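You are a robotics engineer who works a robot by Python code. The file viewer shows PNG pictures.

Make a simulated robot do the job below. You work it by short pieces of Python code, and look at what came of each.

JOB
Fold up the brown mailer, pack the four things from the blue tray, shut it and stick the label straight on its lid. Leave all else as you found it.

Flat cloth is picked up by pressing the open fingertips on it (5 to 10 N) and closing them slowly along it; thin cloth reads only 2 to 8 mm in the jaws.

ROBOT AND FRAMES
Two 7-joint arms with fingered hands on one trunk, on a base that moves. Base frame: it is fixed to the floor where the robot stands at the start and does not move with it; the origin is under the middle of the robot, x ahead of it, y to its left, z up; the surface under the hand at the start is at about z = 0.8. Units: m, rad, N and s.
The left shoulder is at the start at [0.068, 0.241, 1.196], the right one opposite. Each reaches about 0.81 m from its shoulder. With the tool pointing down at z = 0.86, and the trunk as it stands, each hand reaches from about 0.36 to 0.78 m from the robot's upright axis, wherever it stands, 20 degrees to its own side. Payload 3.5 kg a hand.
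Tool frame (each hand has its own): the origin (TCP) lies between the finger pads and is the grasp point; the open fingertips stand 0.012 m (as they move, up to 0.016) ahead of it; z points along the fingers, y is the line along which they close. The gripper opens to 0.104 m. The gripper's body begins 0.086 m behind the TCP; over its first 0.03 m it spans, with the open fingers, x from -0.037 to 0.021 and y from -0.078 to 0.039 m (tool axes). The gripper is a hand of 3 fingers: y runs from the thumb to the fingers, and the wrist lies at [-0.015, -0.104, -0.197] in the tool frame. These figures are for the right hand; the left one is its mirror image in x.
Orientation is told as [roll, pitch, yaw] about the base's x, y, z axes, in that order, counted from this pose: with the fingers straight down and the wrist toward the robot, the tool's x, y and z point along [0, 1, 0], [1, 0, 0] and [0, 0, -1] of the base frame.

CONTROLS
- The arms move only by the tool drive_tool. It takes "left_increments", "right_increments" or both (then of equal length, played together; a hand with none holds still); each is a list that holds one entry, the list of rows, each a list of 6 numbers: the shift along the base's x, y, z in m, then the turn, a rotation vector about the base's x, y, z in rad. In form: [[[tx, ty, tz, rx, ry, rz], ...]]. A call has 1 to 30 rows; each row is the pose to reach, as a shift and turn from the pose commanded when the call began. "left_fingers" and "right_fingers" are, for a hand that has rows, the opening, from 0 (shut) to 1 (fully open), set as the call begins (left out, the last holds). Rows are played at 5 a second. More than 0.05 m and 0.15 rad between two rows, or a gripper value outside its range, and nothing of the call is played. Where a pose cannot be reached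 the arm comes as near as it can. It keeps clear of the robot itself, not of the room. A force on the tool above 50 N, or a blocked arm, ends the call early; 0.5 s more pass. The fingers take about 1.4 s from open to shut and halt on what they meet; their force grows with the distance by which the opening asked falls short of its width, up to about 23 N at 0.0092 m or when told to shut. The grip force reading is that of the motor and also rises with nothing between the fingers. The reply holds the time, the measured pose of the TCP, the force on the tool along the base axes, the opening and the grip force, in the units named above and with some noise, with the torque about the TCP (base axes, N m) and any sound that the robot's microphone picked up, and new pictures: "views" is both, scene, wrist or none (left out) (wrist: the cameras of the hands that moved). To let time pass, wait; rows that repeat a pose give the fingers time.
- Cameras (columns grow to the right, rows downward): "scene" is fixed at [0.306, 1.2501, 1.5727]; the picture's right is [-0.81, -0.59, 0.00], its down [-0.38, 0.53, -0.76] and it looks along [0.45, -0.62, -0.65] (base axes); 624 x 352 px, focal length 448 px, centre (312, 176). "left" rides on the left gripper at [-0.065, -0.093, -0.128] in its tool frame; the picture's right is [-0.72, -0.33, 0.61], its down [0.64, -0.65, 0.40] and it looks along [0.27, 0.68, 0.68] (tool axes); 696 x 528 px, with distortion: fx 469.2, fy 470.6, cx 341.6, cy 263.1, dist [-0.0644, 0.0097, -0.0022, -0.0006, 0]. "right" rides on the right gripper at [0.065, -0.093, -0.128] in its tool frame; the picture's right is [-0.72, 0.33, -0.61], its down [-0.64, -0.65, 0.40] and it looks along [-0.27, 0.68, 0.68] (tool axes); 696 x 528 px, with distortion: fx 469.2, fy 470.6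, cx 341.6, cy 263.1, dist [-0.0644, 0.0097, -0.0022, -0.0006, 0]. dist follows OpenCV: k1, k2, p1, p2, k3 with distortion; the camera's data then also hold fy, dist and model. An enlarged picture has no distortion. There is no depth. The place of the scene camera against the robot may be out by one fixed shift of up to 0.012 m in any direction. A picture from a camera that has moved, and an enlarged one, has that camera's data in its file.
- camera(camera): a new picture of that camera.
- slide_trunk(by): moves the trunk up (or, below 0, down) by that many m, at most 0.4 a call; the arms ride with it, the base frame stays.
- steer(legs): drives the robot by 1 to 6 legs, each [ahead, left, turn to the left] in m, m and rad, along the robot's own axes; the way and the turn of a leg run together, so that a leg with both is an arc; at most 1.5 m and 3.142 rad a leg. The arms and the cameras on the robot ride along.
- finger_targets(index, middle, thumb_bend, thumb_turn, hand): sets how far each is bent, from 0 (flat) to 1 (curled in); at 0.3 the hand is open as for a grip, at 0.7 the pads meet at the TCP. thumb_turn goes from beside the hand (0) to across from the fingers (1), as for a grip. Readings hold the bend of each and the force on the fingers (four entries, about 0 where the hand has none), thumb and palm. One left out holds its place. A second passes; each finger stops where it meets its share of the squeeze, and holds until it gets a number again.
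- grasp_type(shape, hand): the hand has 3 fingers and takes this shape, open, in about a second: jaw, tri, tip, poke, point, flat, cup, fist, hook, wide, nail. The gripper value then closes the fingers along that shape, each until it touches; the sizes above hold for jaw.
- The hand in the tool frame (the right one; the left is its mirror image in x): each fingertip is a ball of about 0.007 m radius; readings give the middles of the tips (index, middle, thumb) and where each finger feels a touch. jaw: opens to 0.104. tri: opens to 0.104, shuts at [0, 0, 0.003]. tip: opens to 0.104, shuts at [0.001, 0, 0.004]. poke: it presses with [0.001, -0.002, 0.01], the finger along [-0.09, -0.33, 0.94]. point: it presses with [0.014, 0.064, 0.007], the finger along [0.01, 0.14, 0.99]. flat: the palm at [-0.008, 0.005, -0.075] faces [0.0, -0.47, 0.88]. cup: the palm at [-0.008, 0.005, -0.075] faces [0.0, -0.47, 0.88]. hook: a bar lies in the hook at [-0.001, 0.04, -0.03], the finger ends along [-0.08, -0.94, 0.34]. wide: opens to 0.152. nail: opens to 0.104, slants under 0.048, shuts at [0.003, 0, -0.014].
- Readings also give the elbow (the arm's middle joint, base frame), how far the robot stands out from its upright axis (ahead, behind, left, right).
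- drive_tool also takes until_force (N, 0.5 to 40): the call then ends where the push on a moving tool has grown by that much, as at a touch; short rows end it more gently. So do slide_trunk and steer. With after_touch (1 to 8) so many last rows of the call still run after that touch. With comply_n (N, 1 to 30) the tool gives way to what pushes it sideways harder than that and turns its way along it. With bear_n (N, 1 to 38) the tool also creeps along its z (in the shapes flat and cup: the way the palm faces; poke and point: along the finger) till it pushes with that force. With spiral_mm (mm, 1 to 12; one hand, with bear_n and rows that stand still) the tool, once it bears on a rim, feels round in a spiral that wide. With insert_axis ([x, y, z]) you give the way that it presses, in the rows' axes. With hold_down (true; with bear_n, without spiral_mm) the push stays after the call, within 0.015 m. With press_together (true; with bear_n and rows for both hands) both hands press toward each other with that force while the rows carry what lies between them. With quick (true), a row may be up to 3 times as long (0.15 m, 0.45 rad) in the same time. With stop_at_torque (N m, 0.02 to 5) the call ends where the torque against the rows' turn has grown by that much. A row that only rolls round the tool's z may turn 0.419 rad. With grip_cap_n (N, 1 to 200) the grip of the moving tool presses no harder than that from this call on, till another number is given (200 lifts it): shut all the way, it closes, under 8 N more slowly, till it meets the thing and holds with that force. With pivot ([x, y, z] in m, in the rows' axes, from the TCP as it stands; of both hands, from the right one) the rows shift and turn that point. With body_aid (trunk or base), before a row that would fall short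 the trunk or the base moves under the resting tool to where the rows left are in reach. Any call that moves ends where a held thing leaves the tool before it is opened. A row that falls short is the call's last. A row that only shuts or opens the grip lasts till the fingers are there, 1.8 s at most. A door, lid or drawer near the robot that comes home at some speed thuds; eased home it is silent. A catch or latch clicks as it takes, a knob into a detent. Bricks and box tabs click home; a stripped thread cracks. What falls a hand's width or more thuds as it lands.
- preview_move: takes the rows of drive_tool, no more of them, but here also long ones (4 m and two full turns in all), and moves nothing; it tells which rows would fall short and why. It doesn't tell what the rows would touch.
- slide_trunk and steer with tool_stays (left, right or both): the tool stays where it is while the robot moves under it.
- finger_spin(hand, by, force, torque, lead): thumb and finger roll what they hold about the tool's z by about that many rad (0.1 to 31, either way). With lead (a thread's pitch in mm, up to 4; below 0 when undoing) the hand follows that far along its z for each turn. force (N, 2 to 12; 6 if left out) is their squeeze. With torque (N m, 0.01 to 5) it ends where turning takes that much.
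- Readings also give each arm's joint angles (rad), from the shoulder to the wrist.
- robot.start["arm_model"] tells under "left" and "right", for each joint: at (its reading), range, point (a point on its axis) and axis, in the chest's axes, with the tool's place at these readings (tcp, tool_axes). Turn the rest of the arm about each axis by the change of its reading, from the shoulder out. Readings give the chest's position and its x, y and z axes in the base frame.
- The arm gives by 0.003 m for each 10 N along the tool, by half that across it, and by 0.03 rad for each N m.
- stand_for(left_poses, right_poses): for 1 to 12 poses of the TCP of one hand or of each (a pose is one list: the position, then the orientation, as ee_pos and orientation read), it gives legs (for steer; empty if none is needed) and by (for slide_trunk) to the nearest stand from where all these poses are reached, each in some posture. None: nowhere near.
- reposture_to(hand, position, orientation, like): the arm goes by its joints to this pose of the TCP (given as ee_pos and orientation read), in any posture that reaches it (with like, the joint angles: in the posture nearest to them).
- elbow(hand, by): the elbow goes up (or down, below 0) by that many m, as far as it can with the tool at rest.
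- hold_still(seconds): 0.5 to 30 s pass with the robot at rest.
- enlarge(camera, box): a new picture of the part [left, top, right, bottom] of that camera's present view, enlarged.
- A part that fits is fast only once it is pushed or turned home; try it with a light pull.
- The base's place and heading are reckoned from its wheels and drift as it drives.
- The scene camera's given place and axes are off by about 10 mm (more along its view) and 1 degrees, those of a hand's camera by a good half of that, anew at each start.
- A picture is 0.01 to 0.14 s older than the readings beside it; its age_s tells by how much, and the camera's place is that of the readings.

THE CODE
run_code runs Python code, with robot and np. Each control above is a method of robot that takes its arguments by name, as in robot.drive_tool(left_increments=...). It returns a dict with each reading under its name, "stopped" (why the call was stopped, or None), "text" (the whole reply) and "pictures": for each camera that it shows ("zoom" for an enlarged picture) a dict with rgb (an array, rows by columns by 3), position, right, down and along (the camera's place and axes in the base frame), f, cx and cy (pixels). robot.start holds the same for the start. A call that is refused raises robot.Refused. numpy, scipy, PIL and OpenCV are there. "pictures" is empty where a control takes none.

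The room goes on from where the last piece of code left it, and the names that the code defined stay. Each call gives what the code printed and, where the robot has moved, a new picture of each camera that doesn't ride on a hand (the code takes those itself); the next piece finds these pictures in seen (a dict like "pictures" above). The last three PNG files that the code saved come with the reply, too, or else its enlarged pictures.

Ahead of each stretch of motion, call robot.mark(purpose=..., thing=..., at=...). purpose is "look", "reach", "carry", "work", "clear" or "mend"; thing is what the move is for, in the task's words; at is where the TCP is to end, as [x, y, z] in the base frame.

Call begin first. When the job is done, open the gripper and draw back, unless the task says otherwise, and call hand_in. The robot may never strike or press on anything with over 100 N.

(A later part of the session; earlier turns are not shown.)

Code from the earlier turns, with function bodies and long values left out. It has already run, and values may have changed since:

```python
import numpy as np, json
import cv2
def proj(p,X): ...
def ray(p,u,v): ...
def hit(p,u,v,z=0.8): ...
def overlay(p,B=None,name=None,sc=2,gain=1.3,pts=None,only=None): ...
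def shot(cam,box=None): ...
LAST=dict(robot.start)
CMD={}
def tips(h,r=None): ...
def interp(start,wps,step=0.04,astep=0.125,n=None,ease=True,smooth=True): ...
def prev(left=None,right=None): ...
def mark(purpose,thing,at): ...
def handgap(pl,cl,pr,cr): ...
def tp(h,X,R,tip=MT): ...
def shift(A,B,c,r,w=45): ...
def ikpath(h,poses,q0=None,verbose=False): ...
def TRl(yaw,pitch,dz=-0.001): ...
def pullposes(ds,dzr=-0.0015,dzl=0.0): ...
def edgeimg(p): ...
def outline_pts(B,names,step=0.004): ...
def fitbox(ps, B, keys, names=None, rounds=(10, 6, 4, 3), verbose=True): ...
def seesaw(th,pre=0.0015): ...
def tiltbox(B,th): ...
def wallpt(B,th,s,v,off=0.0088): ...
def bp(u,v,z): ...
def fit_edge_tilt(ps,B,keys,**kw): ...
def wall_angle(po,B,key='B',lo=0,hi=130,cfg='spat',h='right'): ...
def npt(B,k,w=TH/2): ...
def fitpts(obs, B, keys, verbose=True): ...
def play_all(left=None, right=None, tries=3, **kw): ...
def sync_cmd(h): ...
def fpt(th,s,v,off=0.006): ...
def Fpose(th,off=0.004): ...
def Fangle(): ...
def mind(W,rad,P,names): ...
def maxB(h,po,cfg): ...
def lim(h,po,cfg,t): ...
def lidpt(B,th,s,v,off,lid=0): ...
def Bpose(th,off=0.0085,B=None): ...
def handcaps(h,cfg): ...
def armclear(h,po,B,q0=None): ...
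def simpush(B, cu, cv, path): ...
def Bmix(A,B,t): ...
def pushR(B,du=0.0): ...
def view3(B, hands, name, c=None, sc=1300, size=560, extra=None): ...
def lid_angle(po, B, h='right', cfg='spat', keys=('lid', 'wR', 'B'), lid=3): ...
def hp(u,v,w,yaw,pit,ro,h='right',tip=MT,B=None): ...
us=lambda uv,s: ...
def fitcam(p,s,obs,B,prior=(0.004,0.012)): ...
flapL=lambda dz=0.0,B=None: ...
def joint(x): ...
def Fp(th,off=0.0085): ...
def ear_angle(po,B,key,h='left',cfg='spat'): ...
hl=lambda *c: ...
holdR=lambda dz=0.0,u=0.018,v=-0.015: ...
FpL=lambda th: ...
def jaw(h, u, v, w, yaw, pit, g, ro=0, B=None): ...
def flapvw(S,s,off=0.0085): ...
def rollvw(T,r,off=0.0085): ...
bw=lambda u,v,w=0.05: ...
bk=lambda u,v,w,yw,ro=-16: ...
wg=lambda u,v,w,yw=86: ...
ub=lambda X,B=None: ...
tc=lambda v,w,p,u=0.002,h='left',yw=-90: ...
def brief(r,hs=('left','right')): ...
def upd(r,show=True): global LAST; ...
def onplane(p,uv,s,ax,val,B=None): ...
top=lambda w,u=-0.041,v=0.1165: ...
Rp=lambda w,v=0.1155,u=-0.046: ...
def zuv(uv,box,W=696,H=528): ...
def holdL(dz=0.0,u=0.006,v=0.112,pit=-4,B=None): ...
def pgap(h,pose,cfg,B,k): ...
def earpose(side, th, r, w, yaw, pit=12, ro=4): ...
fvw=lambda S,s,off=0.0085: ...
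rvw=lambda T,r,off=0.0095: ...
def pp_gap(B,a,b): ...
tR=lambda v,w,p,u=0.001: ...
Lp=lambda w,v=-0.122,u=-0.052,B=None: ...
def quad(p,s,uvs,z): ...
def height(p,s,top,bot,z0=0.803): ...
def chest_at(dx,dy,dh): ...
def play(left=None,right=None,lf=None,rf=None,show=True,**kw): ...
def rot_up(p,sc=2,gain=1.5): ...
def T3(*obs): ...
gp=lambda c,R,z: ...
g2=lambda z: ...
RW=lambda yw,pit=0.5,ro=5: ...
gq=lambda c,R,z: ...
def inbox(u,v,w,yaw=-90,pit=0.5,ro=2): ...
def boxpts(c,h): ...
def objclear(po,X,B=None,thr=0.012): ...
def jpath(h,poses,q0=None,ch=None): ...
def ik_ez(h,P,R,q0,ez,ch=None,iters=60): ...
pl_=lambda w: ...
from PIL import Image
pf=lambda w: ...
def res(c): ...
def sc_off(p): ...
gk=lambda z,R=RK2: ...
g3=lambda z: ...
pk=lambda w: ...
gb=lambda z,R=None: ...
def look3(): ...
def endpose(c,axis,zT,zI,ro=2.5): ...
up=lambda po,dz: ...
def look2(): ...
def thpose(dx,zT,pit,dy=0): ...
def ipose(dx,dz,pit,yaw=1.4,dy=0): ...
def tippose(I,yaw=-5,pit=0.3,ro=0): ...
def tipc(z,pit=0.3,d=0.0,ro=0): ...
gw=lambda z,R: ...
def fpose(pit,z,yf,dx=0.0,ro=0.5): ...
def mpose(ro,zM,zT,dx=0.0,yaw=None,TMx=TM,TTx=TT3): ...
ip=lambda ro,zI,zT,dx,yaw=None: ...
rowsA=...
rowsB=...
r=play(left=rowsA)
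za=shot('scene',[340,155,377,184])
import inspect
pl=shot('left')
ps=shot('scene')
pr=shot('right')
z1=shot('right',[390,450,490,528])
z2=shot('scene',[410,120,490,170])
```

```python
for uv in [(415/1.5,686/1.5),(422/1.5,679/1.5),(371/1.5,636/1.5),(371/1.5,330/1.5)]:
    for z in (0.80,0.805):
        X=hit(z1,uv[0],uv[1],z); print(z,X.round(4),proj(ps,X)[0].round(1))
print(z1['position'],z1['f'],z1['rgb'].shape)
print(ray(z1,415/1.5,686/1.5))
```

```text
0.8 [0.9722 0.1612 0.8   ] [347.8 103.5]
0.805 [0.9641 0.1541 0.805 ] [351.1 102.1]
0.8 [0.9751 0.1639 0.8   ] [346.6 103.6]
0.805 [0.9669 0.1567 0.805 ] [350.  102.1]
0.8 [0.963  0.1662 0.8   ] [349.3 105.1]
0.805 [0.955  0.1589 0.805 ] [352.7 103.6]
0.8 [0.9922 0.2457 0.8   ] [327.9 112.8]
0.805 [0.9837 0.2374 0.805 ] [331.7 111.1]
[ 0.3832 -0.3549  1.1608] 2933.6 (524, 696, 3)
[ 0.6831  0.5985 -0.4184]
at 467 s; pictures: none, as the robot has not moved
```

```python
mark('work','booklet',rowsB[-1][0])
r=play(left=rowsB,lf=0.645)
print(r['left_fingertips'],r['left_touch'])
zs,pL=look2()
```

```text
t 468.7 stopped: stopped in row 5 (left hand): the held thing left the tool; the commanded pose is now the measured one []
  extra: ['stopped in row 5 (left hand): the held thing left the tool; the commanded pose is now the measured one']
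  left [0.7352, 0.442, 0.8308] [  3.3 -15.8  -0.8] F [-0.3, 0.7, 0.0] T [0.0, 0.01, -0.02] w 0.0981 g 0.0 ff [0.0, 0.0, 0.1, 0.0, 0.1, 0.0]
  right [0.4616, -0.2053, 1.1003] [  0.2 -32.1  87.6] F [0.2, -0.5, 0.6] T [0.0, -0.03, -0.02] w 0.0437 g 0.0 ff [0.1, 0.0, 0.1, 0.1, 0.0, 0.1]
Traceback (most recent call last):
  File "code295", line 3, in <module>
    print(r['left_fingertips'],r['left_touch'])
                               ~^^^^^^^^^^^^^^
KeyError: 'left_touch'
at 469 s; pictures: scene
```

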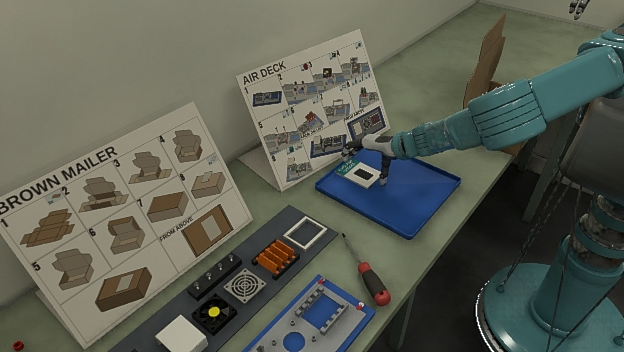

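```python
zs=shot('scene',[325,135,405,200]); overlay(zs,None,'z.png',1.5); pL=shot('left'); overlay(pL,None,'l.png',1.5,gain=1.1)
print(LAST['left_fingertips'], tips('left'))
```

```text
[[-0.0057, 0.0562, 0.0043], [0.0114, 0.0558, 0.0044], [-0.0001, -0.0565, 0.0021]] [[0.7905 0.4358 0.8416]
 [0.7901 0.4529 0.8424]
 [0.6814 0.4428 0.8134]]
at 469 s; pictures: z.png, l.png
```

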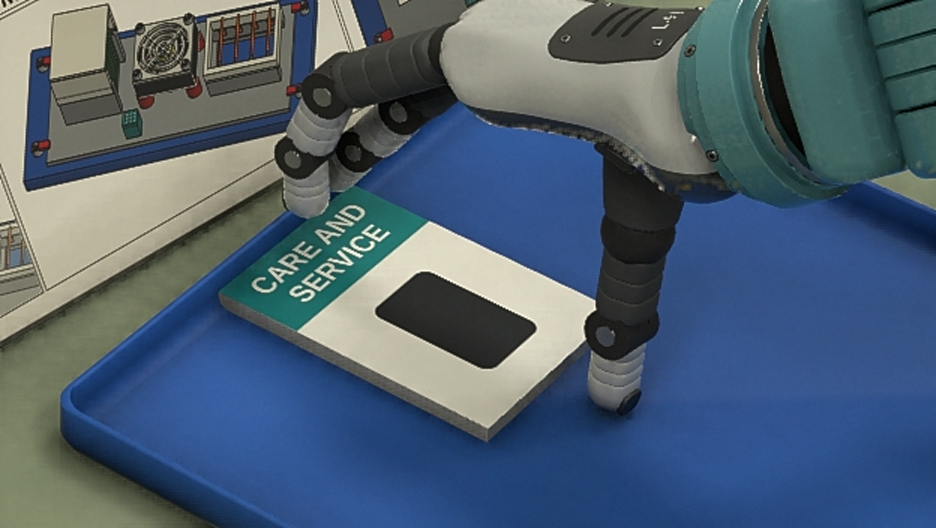

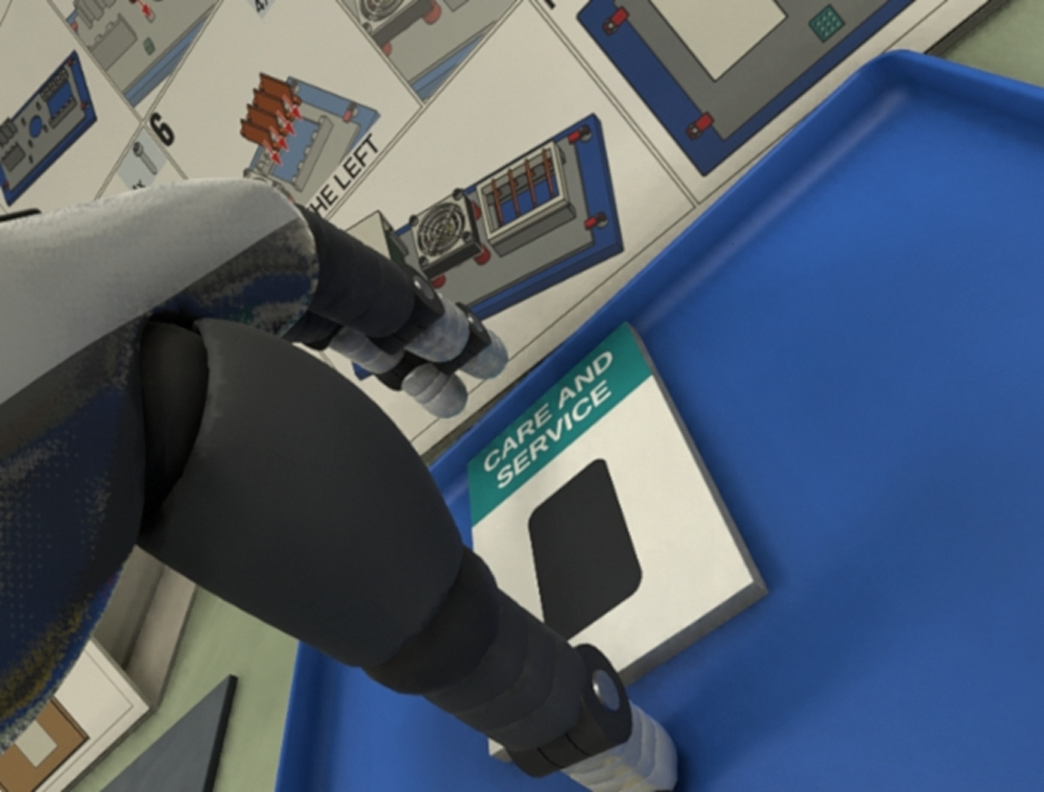

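```python
zs=shot('scene',[325,135,405,200]); pL=shot('left'); ps2=shot('scene')
print(zs['rgb'].shape)
zo=sc_off(zs)
f=lambda p,u,v,z,sc=1.5: hit(p,(u+0.5)/sc-0.5,(v+0.5)/sc-0.5,z).round(4)
print('scene NL',f(zo,487,428,0.8098),'FL',f(zo,220,293,0.8098),'FR',f(zo,358,186,0.8098))
print('left FR',f(pL,627,322,0.8098),'NR',f(pL,755,582,0.8098),'FL',f(pL,470,463,0.8098))
a=overlay(ps,None,None,sc=4,gain=1.2)[500:1020,1200:1950]; b=overlay(ps2,None,None,sc=4,gain=1.2)[500:1020,1200:1950]
s0=robot.start['pictures']['scene']; c=overlay(s0,None,None,sc=4,gain=1.2)[500:1020,1200:1950]
Image.fromarray(np.vstack([c,b])).save('a.png')
Image.fromarray((0.5*c+0.5*b).astype(np.uint8)).save('b.png')
```

```text
(352, 624, 3)
scene NL [0.7033 0.4802 0.8098] FL [0.808  0.4754 0.8098] FR [0.8027 0.4008 0.8098]
left FR [0.8027 0.4033 0.8098] NR [0.6998 0.4092 0.8098] FL [0.8071 0.4751 0.8098]
at 469 s; pictures: a.png, b.png
```

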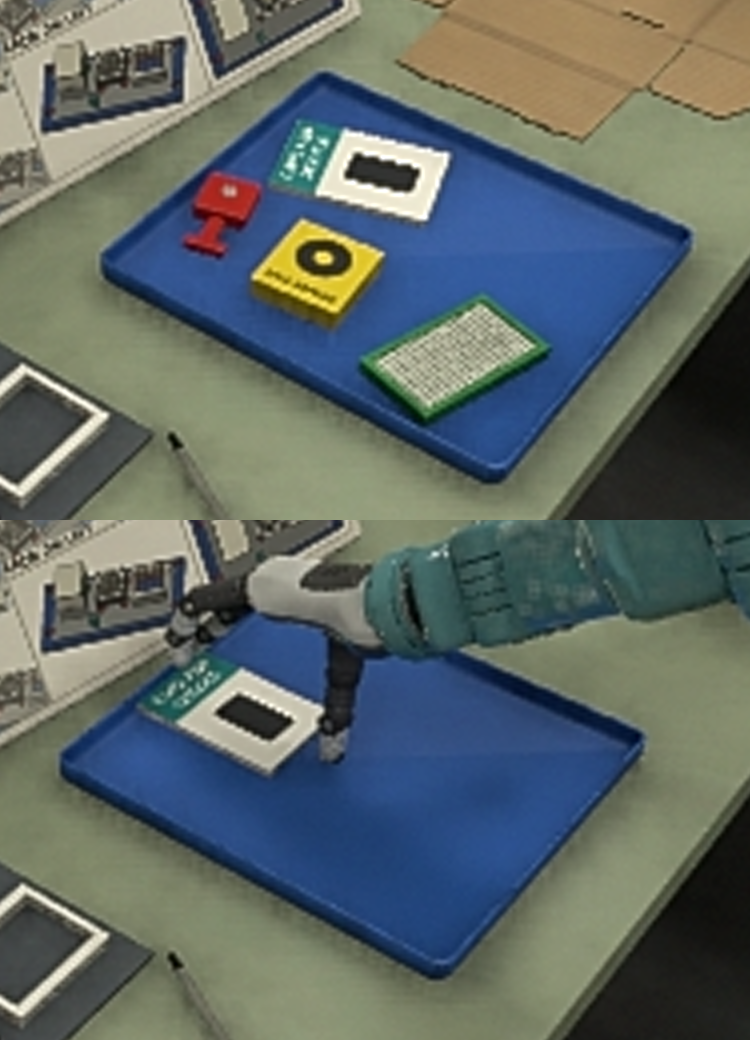

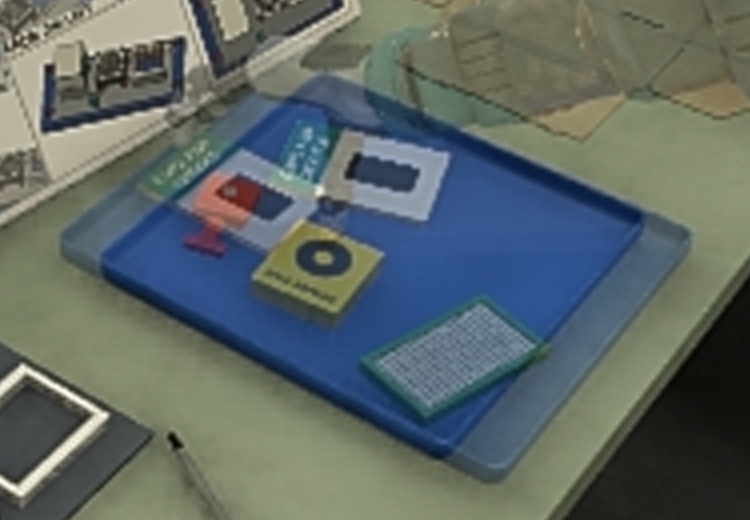

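```python
po=sc_off(ps2)
g4=lambda u,v,z: hit(po,(u+1200+0.5)/4-0.5,(v+500+0.5)/4-0.5,z)
for nm,a,b in (('farleft',(103,255),(62,240)),('nearleft',(492,468),(440,443)),('nearright',(690,232),(643,213))):
    A,B_=g4(*a,0.8155),g4(*b,0.8155); print(nm,A.round(3),B_.round(3),(B_-A).round(3))
print('farright start',g4(322,73,0.8155).round(3), 'now (left cam)',f(pL,897,52,0.8155))
print('board foot', f(pL,1000,5,0.80),f(pL,930,52,0.80),f(pL,470,425,0.80))
zz=shot('left',[520,0,696,130]); overlay(zz,None,'a.png',1.5)
```

```text
farleft [0.784 0.551 0.816] [0.813 0.555 0.816] [0.029 0.004 0.   ]
nearleft [0.508 0.567 0.816] [0.54  0.567 0.815] [ 0.032  0.    -0.   ]
nearright [0.496 0.31  0.816] [0.527 0.31  0.816] [0.031 0.    0.   ]
farright start [0.771 0.3   0.816] now (left cam) [0.7968 0.3028 0.8155]
board foot [0.8031 0.272  0.8   ] [0.8107 0.2897 0.8   ] [0.846  0.4807 0.8   ]
at 469 s; pictures: a.png
```

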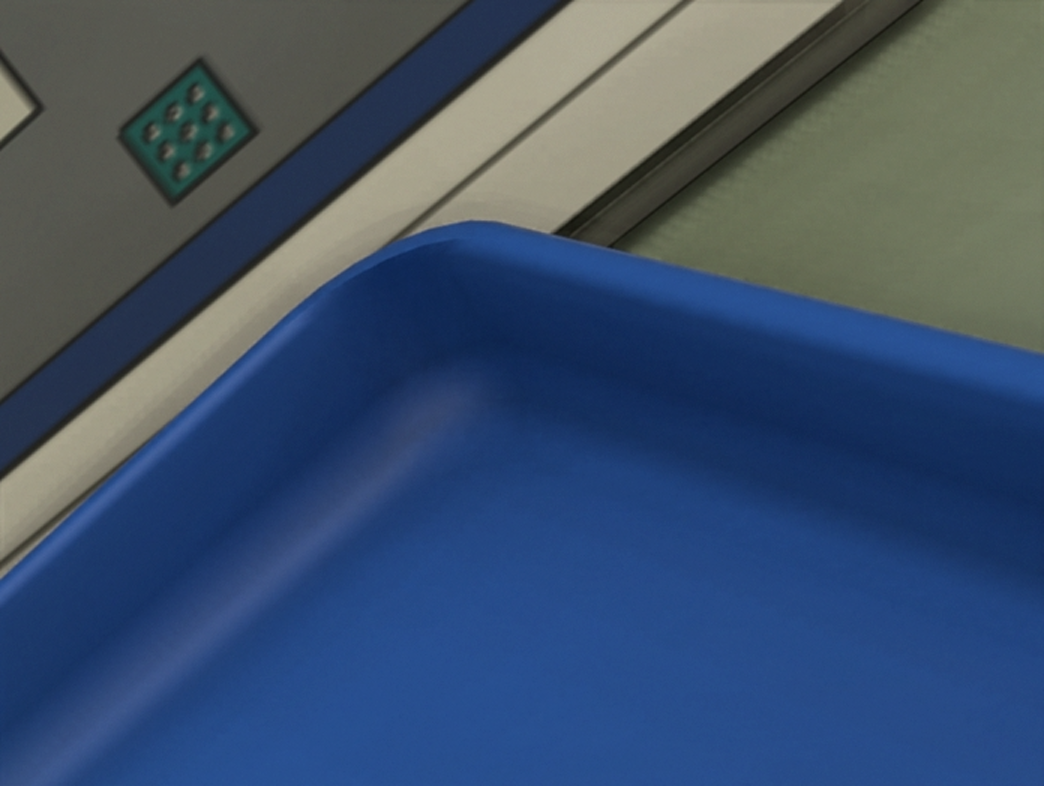

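```python
cB=np.array([0.7515,0.4400]); aB=-3.0
sync_cmd('left'); P,R=CMD['left']
RC=RW(aB,1.5,0.8)
r1=[(P+[0.001,0,0.005],RW(-1,13,2.5)),(np.array([0.739,0.4415,0.837]),RW(-2,8,2)),(np.array([0.744,0.441,0.835]),RW(aB,4,1.2))]
r2=[gw(0.832,RW(aB,2.5,0.8)),gw(0.828,RC),gw(0.824,RC),gw(0.8215,RC)]
prev(left=r1+r2+[gw(0.815,RC)])
```

```text
every row is in reach
left fingertips at the last pose, as now bent (base frame): [[0.807, 0.43, 0.812], [0.808, 0.447, 0.812], [0.695, 0.442, 0.812]]
at 469 s; pictures: scene
```

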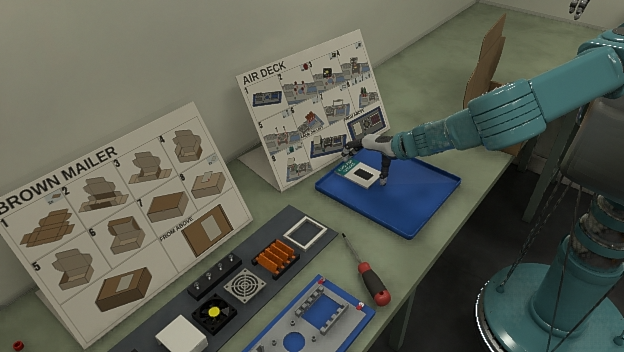

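```python
mark('mend','booklet',[0.7515,0.44,0.818])
r=play(left=r1,grip_cap_n=200,show=False)
r=play(left=r2,lf=0.47); print(np.round(tips('left'),4))
r=play(left=[gw(0.8205,RC)]*5,bear_n=10); print(np.round(tips('left'),4),r['left_fingertips'],r.get('left_touch'),r['left_joint angles']); print(sync_cmd('left'))
zs=shot('scene',[325,135,405,200]); overlay(zs,None,'z.png',1.5); pL=shot('left'); overlay(pL,None,'l.png',1.5,gain=1.1)
```

```text
t 471.1 stopped: None []
  extra: ['left_touch: [-, -, [-0.0034, -0.0494, 0.0105]]']
  left [0.7528, 0.4398, 0.8215] [ 0.5 -1.3 -3.1] F [0.2, 0.2, 2.8] T [0.02, 0.06, -0.02] w 0.0704 g 0.1 ff [0.0, 0.0, 0.1, 0.0, 1.6, 0.0]
  right [0.4624, -0.2055, 1.0998] [  0.3 -32.1  87.6] F [0.2, 0.1, -0.5] T [0.0, -0.04, -0.04] w 0.0437 g 0.1 ff [0.0, 0.0, 0.1, 0.1, 0.0, 0.0]
[[0.7954 0.4314 0.8188]
 [0.7967 0.4486 0.8184]
 [0.7084 0.4426 0.8167]]
t 472.6 stopped: None [('left_mean force', [1.51, 1.21, 10.84]), ('right_mean force', [0.02, 0.35, 0.04])]
  extra: ['left_touch: [-, -, [-0.0025, -0.0495, 0.0105]]']
  left [0.7515, 0.4395, 0.8209] [ 0.5 -0.9 -3.3] F [0.7, 1.4, 10.2] T [0.01, 0.53, -0.08] w 0.0714 g 0.2 ff [0.0, 0.0, 0.0, 0.0, 10.7, 0.1]
  right [0.4617, -0.2057, 1.0998] [  0.2 -32.1  87.6] F [0.6, 0.2, -0.2] T [-0.04, -0.04, 0.03] w 0.0437 g 0.1 ff [0.0, 0.0, 0.0, 0.0, 0.1, 0.0]
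[[0.794  0.4309 0.8179]
 [0.7954 0.4481 0.8174]
 [0.7077 0.4436 0.8181]] [[-0.0061, 0.0429, 0.0036], [0.0111, 0.0433, 0.0042], [0.0015, -0.044, 0.0022]] [None, None, [-0.0025, -0.0495, 0.0105]] [1.548, 1.531, -2.039, 1.784, 0.649, -0.531, 1.182]
[-0.0001 -0.0002 -0.0034]
at 473 s; pictures: scene, z.png, l.png
```

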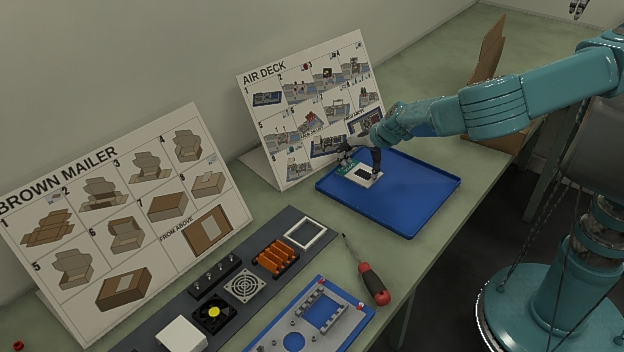

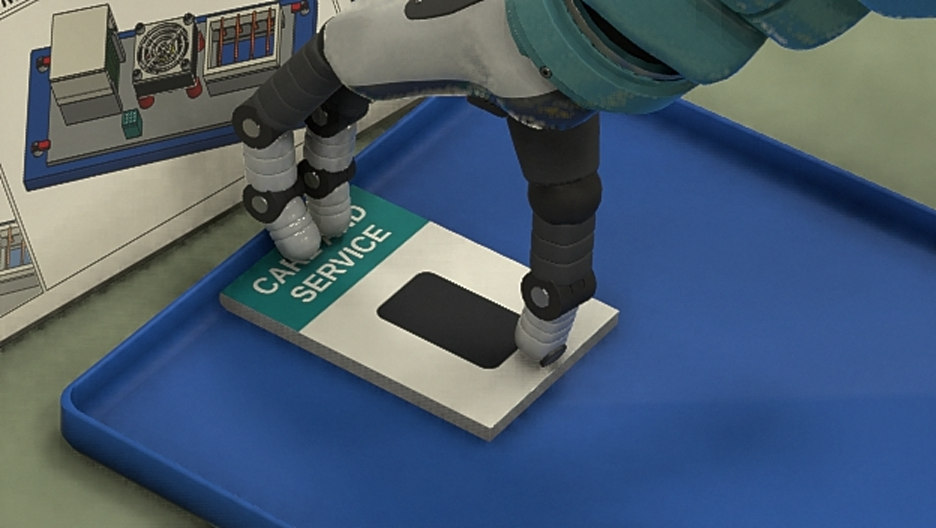

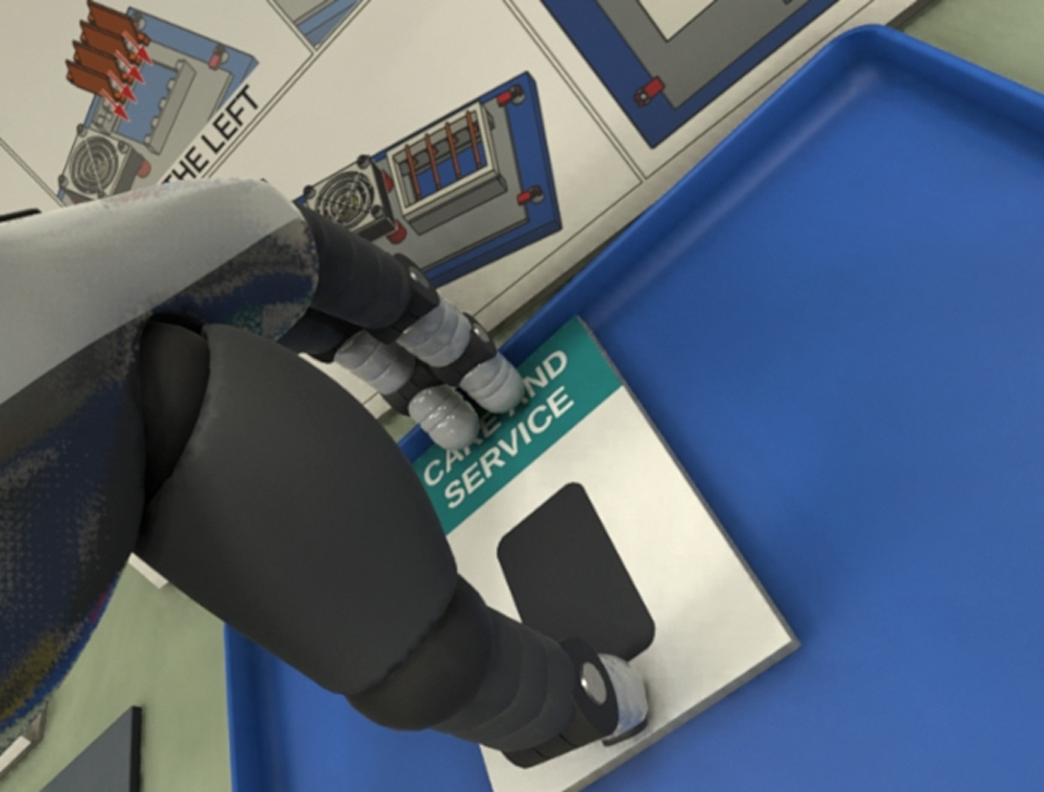

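```python
mark('work','booklet',[0.7515,0.44,0.82])
P,R=CMD['left']; RC2=RW(aB,-0.2,0.0)
r=play(left=[(P,RC2)]*3,bear_n=13); print(np.round(tips('left'),4),r['left_fingertips'],r.get('left_touch')); sync_cmd('left')
ff=r['left_finger forces']
if ff[0]+ff[1]>3 and ff[4]>3:
    P,R=CMD['left']
    r=play(left=[(P,RC2)]*5,lf=0.2,bear_n=13); print(np.round(tips('left'),4),r['left_fingertips'],r.get('left_touch')); sync_cmd('left')
zs=shot('scene',[325,135,405,200]); overlay(zs,None,'z.png',1.5); pL=shot('left'); overlay(pL,None,'l.png',1.5,gain=1.1)
```

```text
t 473.7 stopped: None [('left_mean force', [-1.13, -0.4, 10.16]), ('right_mean force', [-0.07, -0.25, 0.13])]
  extra: ['left_touch: [[-0.0101, 0.0465, 0.0113], [0.009, 0.0423, 0.0108], [-0.0047, -0.0491, 0.0113]]']
  left [0.7527, 0.4379, 0.8206] [ 0.  -0.2 -2.9] F [-1.3, -0.2, 10.7] T [0.03, -0.3, -0.03] w 0.0695 g 0.0 ff [1.8, 7.6, 0.1, 0.1, 1.8, 0.1]
  right [0.4623, -0.2068, 1.0999] [  0.2 -32.1  87.6] F [-0.5, -0.4, 0.4] T [-0.01, 0.02, -0.01] w 0.0437 g 0.1 ff [0.0, 0.0, 0.0, 0.1, 0.0, 0.0]
[[0.795  0.4298 0.8171]
 [0.7955 0.4465 0.8174]
 [0.7095 0.4386 0.8189]] [[-0.0059, 0.0426, 0.0036], [0.0108, 0.0423, 0.0033], [-0.0015, -0.0432, 0.0016]] [[-0.0101, 0.0465, 0.0113], [0.009, 0.0423, 0.0108], [-0.0047, -0.0491, 0.0113]]
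at 474 s; pictures: scene, z.png, l.png
```

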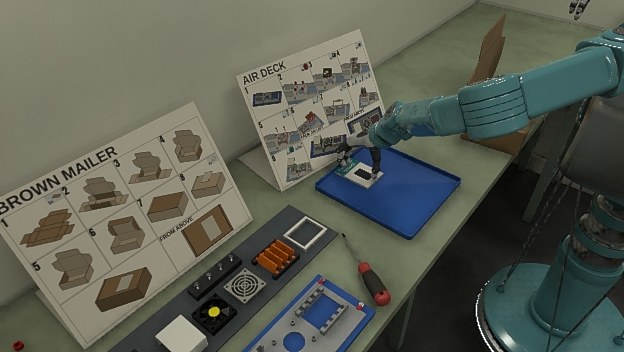

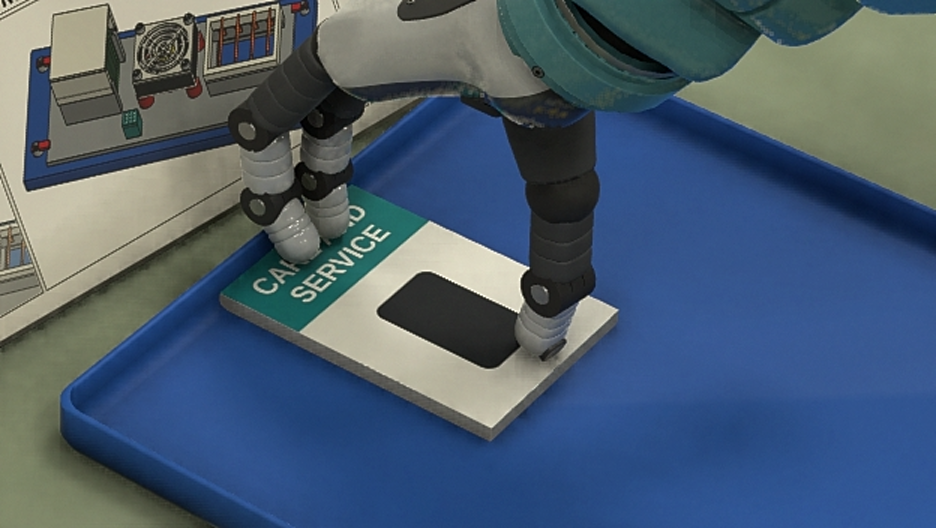

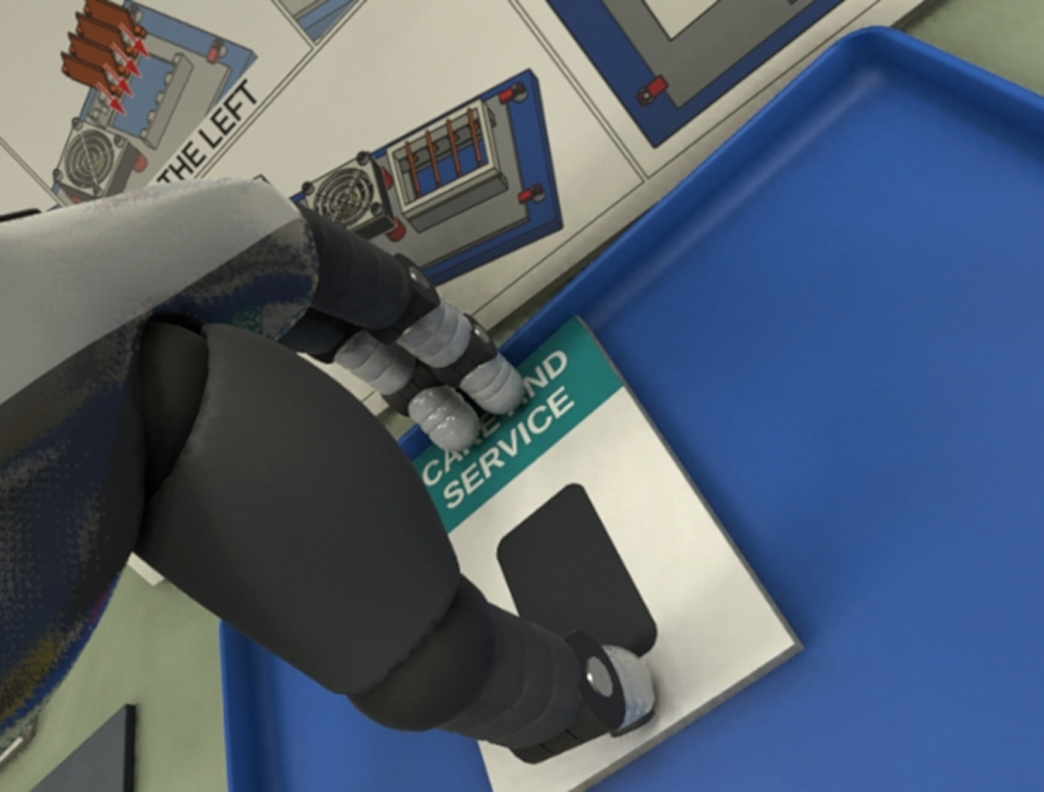

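```python
P,R=CMD['left']; RC2=RW(aB,0.7,0.0)
r=play(left=[(P,RC2)]*2,bear_n=14,show=False); print(r['left_finger forces']); sync_cmd('left'); P,R=CMD['left']
r=play(left=[(P,RC2)]*5,lf=0.2,bear_n=14); print(np.round(tips('left'),4),r['left_fingertips'],r.get('left_touch')); sync_cmd('left')
zs=shot('scene',[325,135,405,200]); overlay(zs,None,'z.png',1.5); pL=shot('left'); overlay(pL,None,'l.png',1.5,gain=1.1)
```

```text
[0.0, 8.5, 0.0, 0.1, 7.2, 0.0]
t 476.3 stopped: stopped in row 5 (left hand): the held thing left the tool; the commanded pose is now the measured one [('left_mean force', [-2.41, 0.16, 14.3]), ('right_mean force', [-0.17, 0.07, -0.06])]
  extra: ['left_touch: [[-0.0105, 0.0225, 0.0118], [0.0075, 0.0213, 0.0122], [-0.0039, -0.0255, 0.0123]]', 'stopped in row 5 (left hand): the held thing left the tool; the commanded pose is now the measured one']
  left [0.7519, 0.4379, 0.8213] [ 0.3 -0.2 -3.2] F [-1.0, 1.0, 8.6] T [-0.03, -0.06, 0.03] w 0.0279 g 0.1 ff [3.6, 3.0, 0.0, 0.0, 2.8, 0.0]
  right [0.4625, -0.2065, 1.1001] [  0.2 -32.1  87.6] F [0.3, 0.3, -0.3] T [0.02, -0.04, -0.02] w 0.0437 g 0.0 ff [0.1, 0.0, 0.0, 0.0, 0.1, 0.0]
[[0.7721 0.4306 0.817 ]
 [0.7758 0.4474 0.8172]
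 [0.7296 0.4393 0.8185]] [[-0.0062, 0.0206, 0.0043], [0.0108, 0.0233, 0.0042], [0.0001, -0.0223, 0.0027]] [[-0.0105, 0.0225, 0.0118], [0.0075, 0.0213, 0.0122], [-0.0039, -0.0255, 0.0123]]
at 476 s; pictures: scene, z.png, l.png
```

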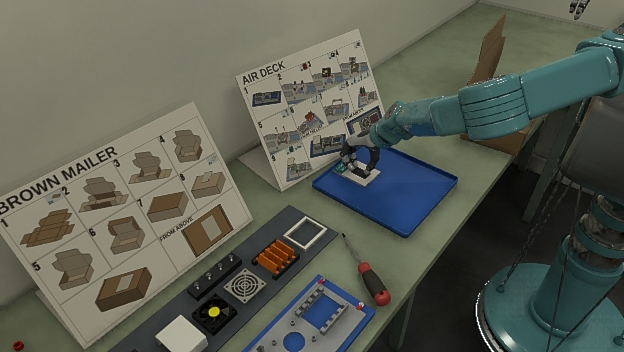

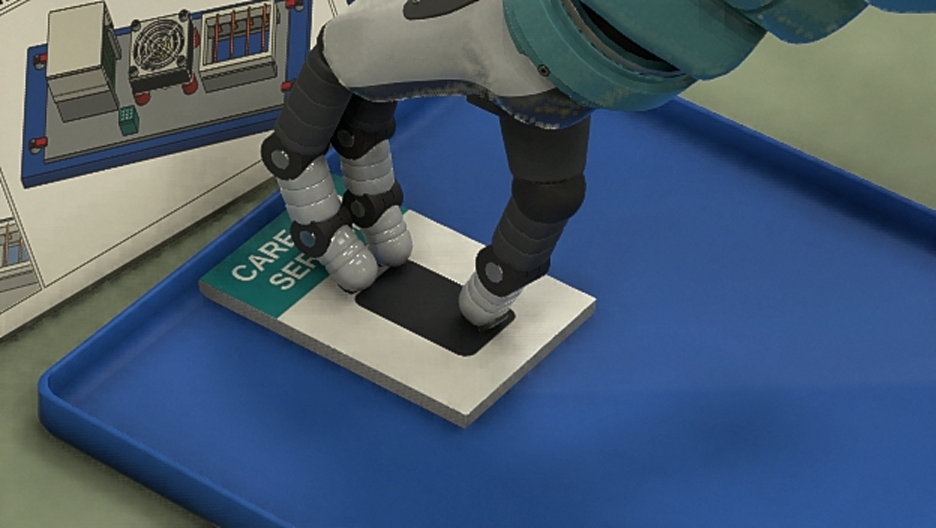

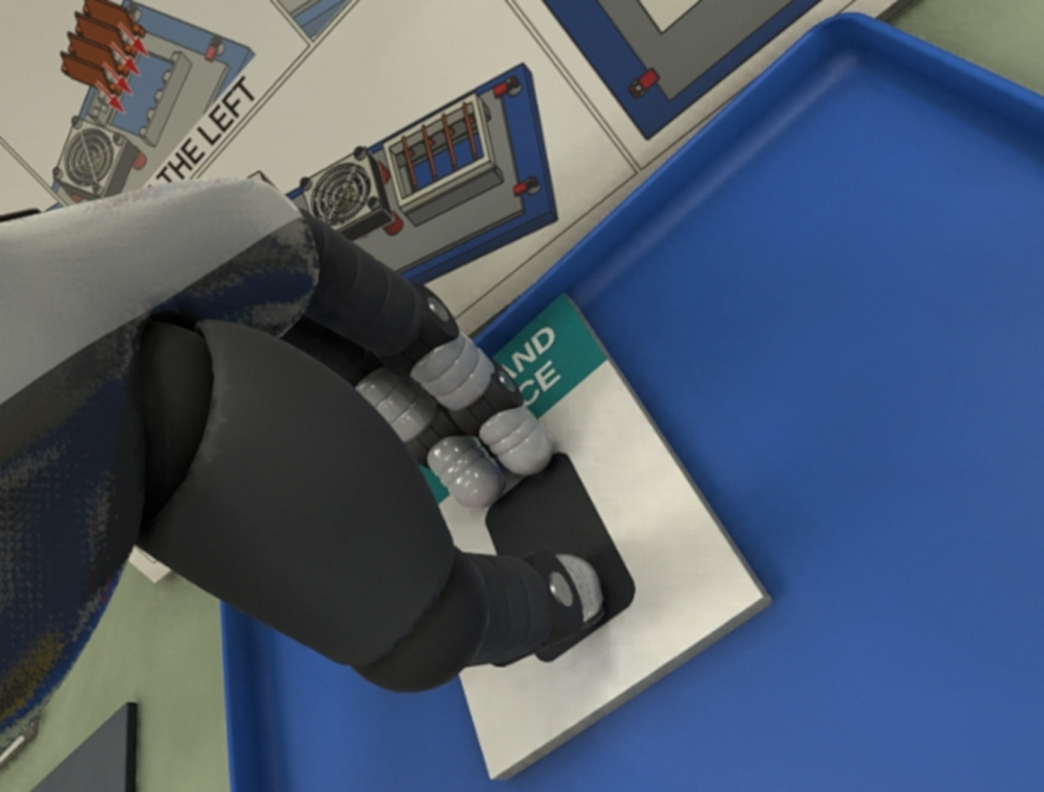

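```python
P,R=CMD['left']
mark('mend','blue tray',P+[-0.039,-0.002,0])
rows=[(P+np.array([-0.039,-0.002,0])*k,RC2) for k in (0.08,0.3,0.55,0.8,1.0,1.0)]
r=play(left=rows,bear_n=9); print(np.round(tips('left'),4)); sync_cmd('left')
ps3=shot('scene'); b=overlay(ps3,None,None,sc=4,gain=1.2)[100:1020,900:1950]; c=overlay(s0,None,None,sc=4,gain=1.2)[100:1020,900:1950]
Image.fromarray((0.5*c+0.5*b).astype(np.uint8)).save('b.png')
zs=shot('scene',[325,135,405,200]); overlay(zs,None,'z.png',1.5); pL=shot('left'); overlay(pL,None,'l.png',1.5,gain=1.1)
```

```text
t 478.0 stopped: None []
  extra: ['left_touch: [[-0.0104, 0.0249, 0.0126], -, -]']
  left [0.7147, 0.436, 0.8204] [-0.3 -1.  -2.6] F [1.1, 0.9, 4.9] T [0.01, -0.08, 0.01] w 0.0325 g 0.1 ff [4.2, 0.1, 0.0, 0.1, 0.0, 0.1]
  right [0.4633, -0.2059, 1.1004] [  0.2 -32.1  87.6] F [-0.9, -0.2, 0.0] T [-0.01, 0.0, -0.01] w 0.0437 g 0.1 ff [0.0, 0.1, 0.0, 0.1, 0.1, 0.0]
[[0.7385 0.4289 0.8162]
 [0.7364 0.4458 0.8174]
 [0.6922 0.437  0.8164]]
at 478 s; pictures: scene, b.png, z.png, l.png
```

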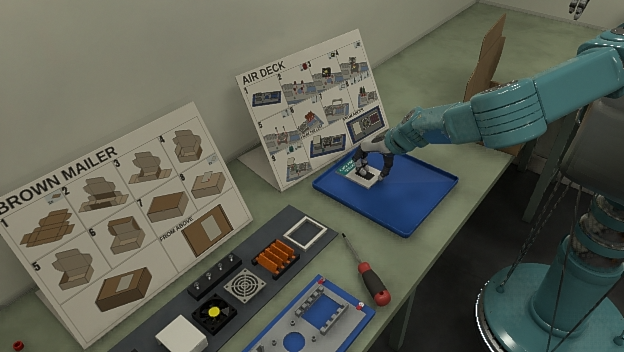

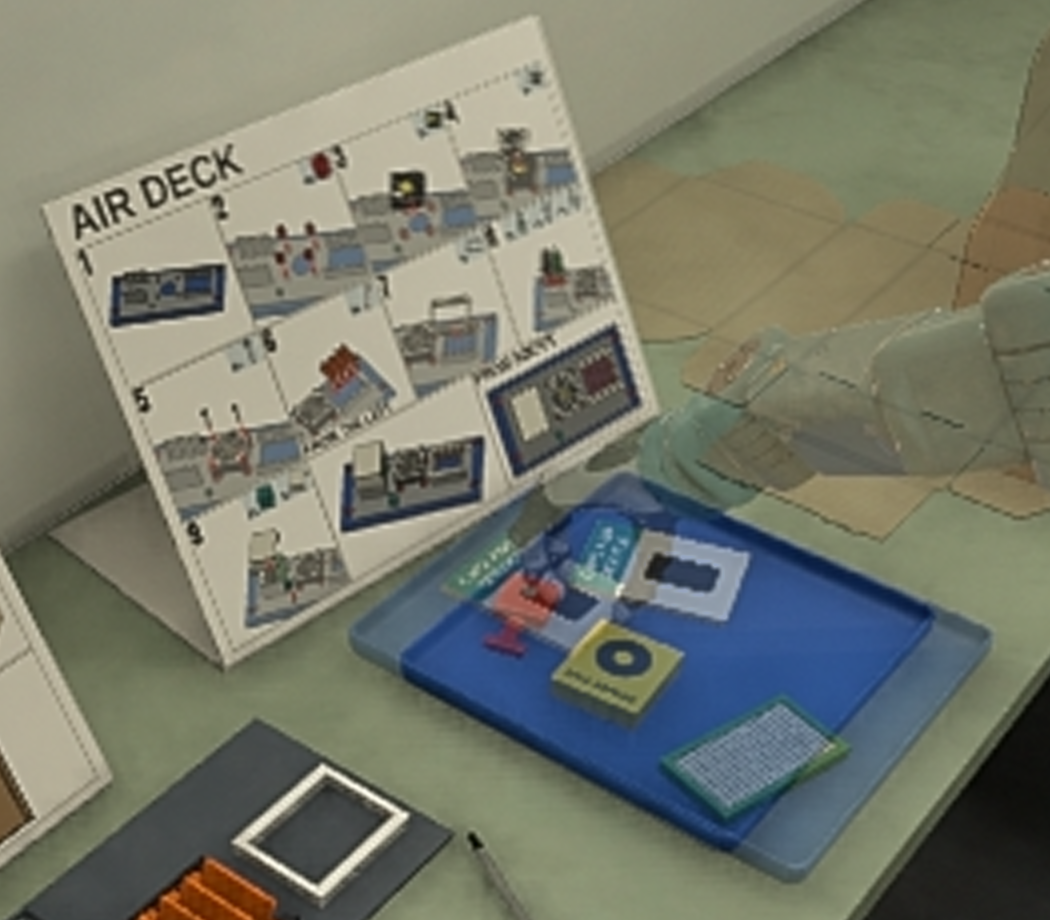

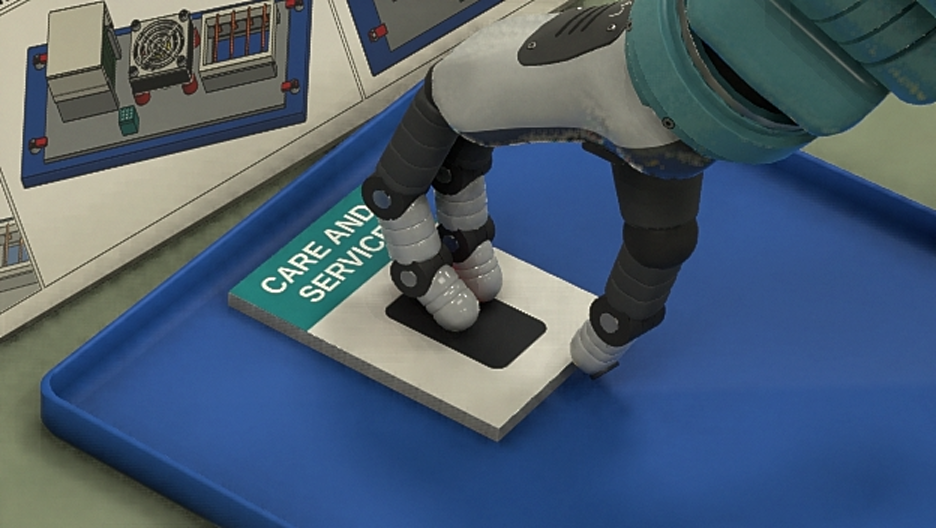

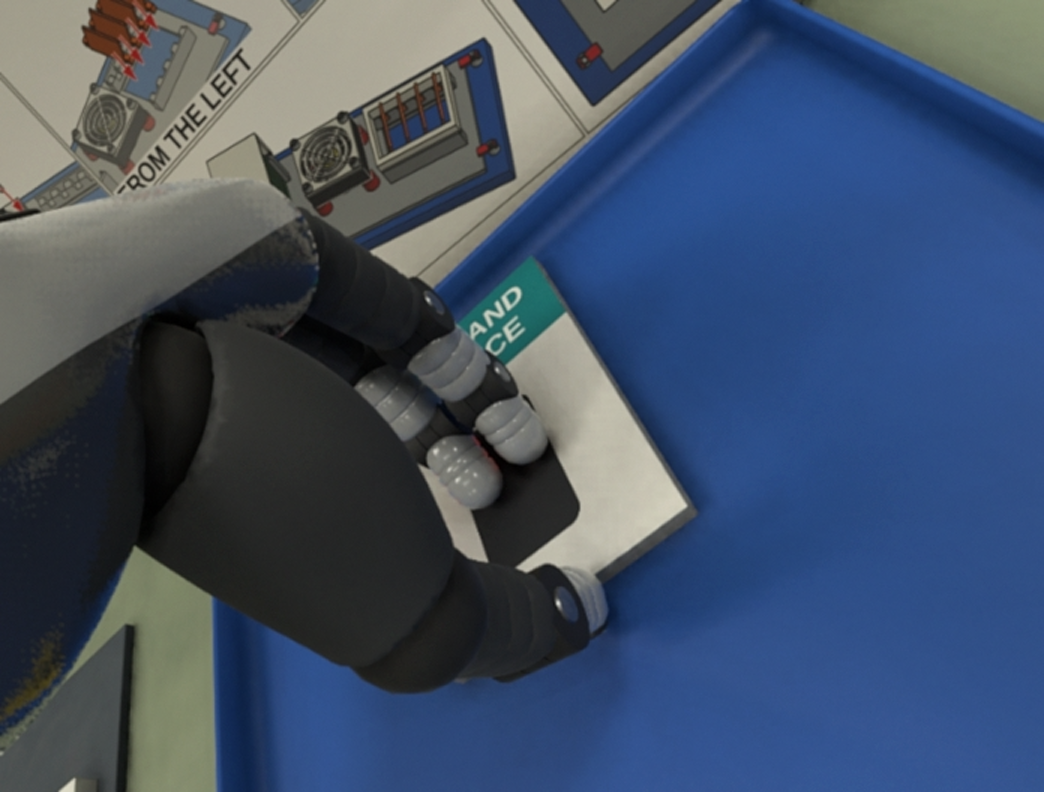

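```python
def corner_crop(p,u,v,sc=8,h=10):
    im=overlay(p,None,None,sc=sc,gain=1.3); return im[int((v-h)*sc):int((v+h)*sc),int((u-h)*sc):int((u+h)*sc)]
def bluemask(p,sc=4):
    im=cv2.resize(p['rgb'].astype(np.float32),None,fx=sc,fy=sc,interpolation=cv2.INTER_CUBIC)
    return (im[...,2]-im[...,0]>25)&(im[...,2]-im[...,1]>12)
def tray_fit(p):
    m=bluemask(p); m[:, :1200]=0; m[:540]=0; m[:,1950:]=0; m[1020:]=0
    n,lab,st,_=cv2.connectedComponentsWithStats(m.astype(np.uint8)); k=1+np.argmax(st[1:,4]); ys,xs=np.nonzero(lab==k)
    q=sc_off(p); out=[]
    for i,z in ((np.argmin(xs),0.812),(np.argmax(ys),0.80),(np.argmax(xs),0.812)):
        sel=(np.abs(xs-xs[i])<=1) if z>0.805 else (np.abs(ys-ys[i])<=1)
        out.append(hit(q,(xs[sel].mean()+0.5)/4-0.5,(ys[sel].mean()+0.5)/4-0.5,z)[:2])
    return np.array(out)
T0=tray_fit(s0); T1=tray_fit(ps3); print(T0.round(4),'\n',(T1-T0).round(4))
P,R=CMD['left']; Rt=RW(-2,0.5,0)
rows=interp(CMD['left'],[(P+[-0.01,0,0.014],Rt),(np.array([0.62,0.436,0.842]),Rt),(np.array([0.55,0.436,0.832]),Rt),(np.array([0.530,0.436,0.8205]),Rt)],step=0.04)
pull=[(np.array([x,0.436,0.8205]),Rt) for x in (0.522,0.510,0.498,0.488,0.484)]
print(len(rows)); prev(left=rows+pull)
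```

```text
[[0.773  0.5456]
 [0.4998 0.5565]
 [0.4803 0.3087]] 
 [[0.0527 0.0045]
 [0.0513 0.0057]
 [0.0523 0.0051]]
6
every row is in reach
left fingertips at the last pose, as now bent (base frame): [[0.507, 0.429, 0.816], [0.506, 0.446, 0.817], [0.462, 0.437, 0.817]]
at 478 s; pictures: scene
```

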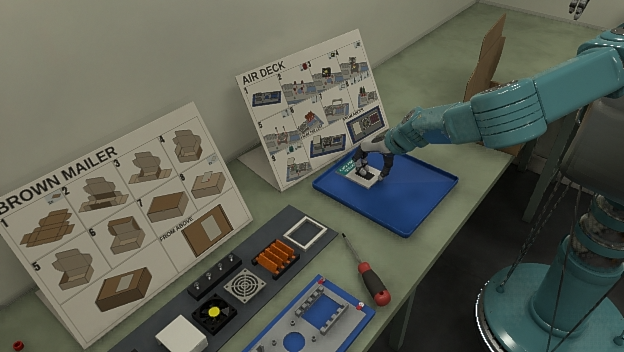

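```python
s0c=dict(ps3); s0c['rgb']=s0['rgb']; T0=tray_fit(s0c); dT=(T1-T0).mean(0); print(T0.round(4),dT)
if 0.03<dT[0]<0.047:
    rim=0.499+dT[0]
    rows=interp(CMD['left'],[(P+[-0.01,0,0.014],Rt),(np.array([0.62,0.436,0.842]),Rt),(np.array([0.548,0.436,0.834]),Rt),(np.array([rim-0.005,0.436,0.8215]),Rt)],step=0.036)
    xe=0.499+0.007-0.0225
    pull=[(np.array([x,0.436,0.8195]),Rt) for x in (rim-0.009,rim-0.019,xe+0.022,xe+0.009,xe+0.002,xe)]
    mark('mend','blue tray',pull[-1][0])
    r=play(left=rows+pull); print(np.round(tips('left'),4))
    ps4=shot('scene'); print((tray_fit(ps4)-T0).round(4))
    b=overlay(ps4,None,None,sc=4,gain=1.2)[100:1020,900:1950]
    Image.fromarray((0.5*c+0.5*b).astype(np.uint8)).save('b.png')
    pL=shot('left'); overlay(pL,None,'l.png',1.5,gain=1.1)
```

```text
[[0.7837 0.5515]
 [0.5098 0.5596]
 [0.4941 0.3113]] [0.0406 0.0013]
t 480.8 stopped: None []
  extra: ['left_touch: [[-0.006, 0.0167, 0.0041], -, -]']
  left [0.4857, 0.4362, 0.8203] [ 0.2 -0.1 -2.3] F [1.1, 0.6, -0.5] T [-0.01, 0.01, -0.01] w 0.0324 g 0.1 ff [0.4, 0.3, 0.0, 0.0, 0.0, 0.0]
  right [0.4636, -0.2056, 1.1004] [  0.3 -32.1  87.6] F [0.2, 0.3, -0.4] T [-0.04, -0.02, -0.01] w 0.0437 g 0.1 ff [0.0, 0.0, 0.0, 0.0, 0.0, 0.1]
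[[0.5069 0.4297 0.8163]
 [0.5092 0.446  0.8162]
 [0.4631 0.4371 0.8167]]
[[ 0.0031 -0.0009]
 [ 0.0029  0.003 ]
 [ 0.0001  0.0345]]
at 481 s; pictures: scene, b.png, l.png
```

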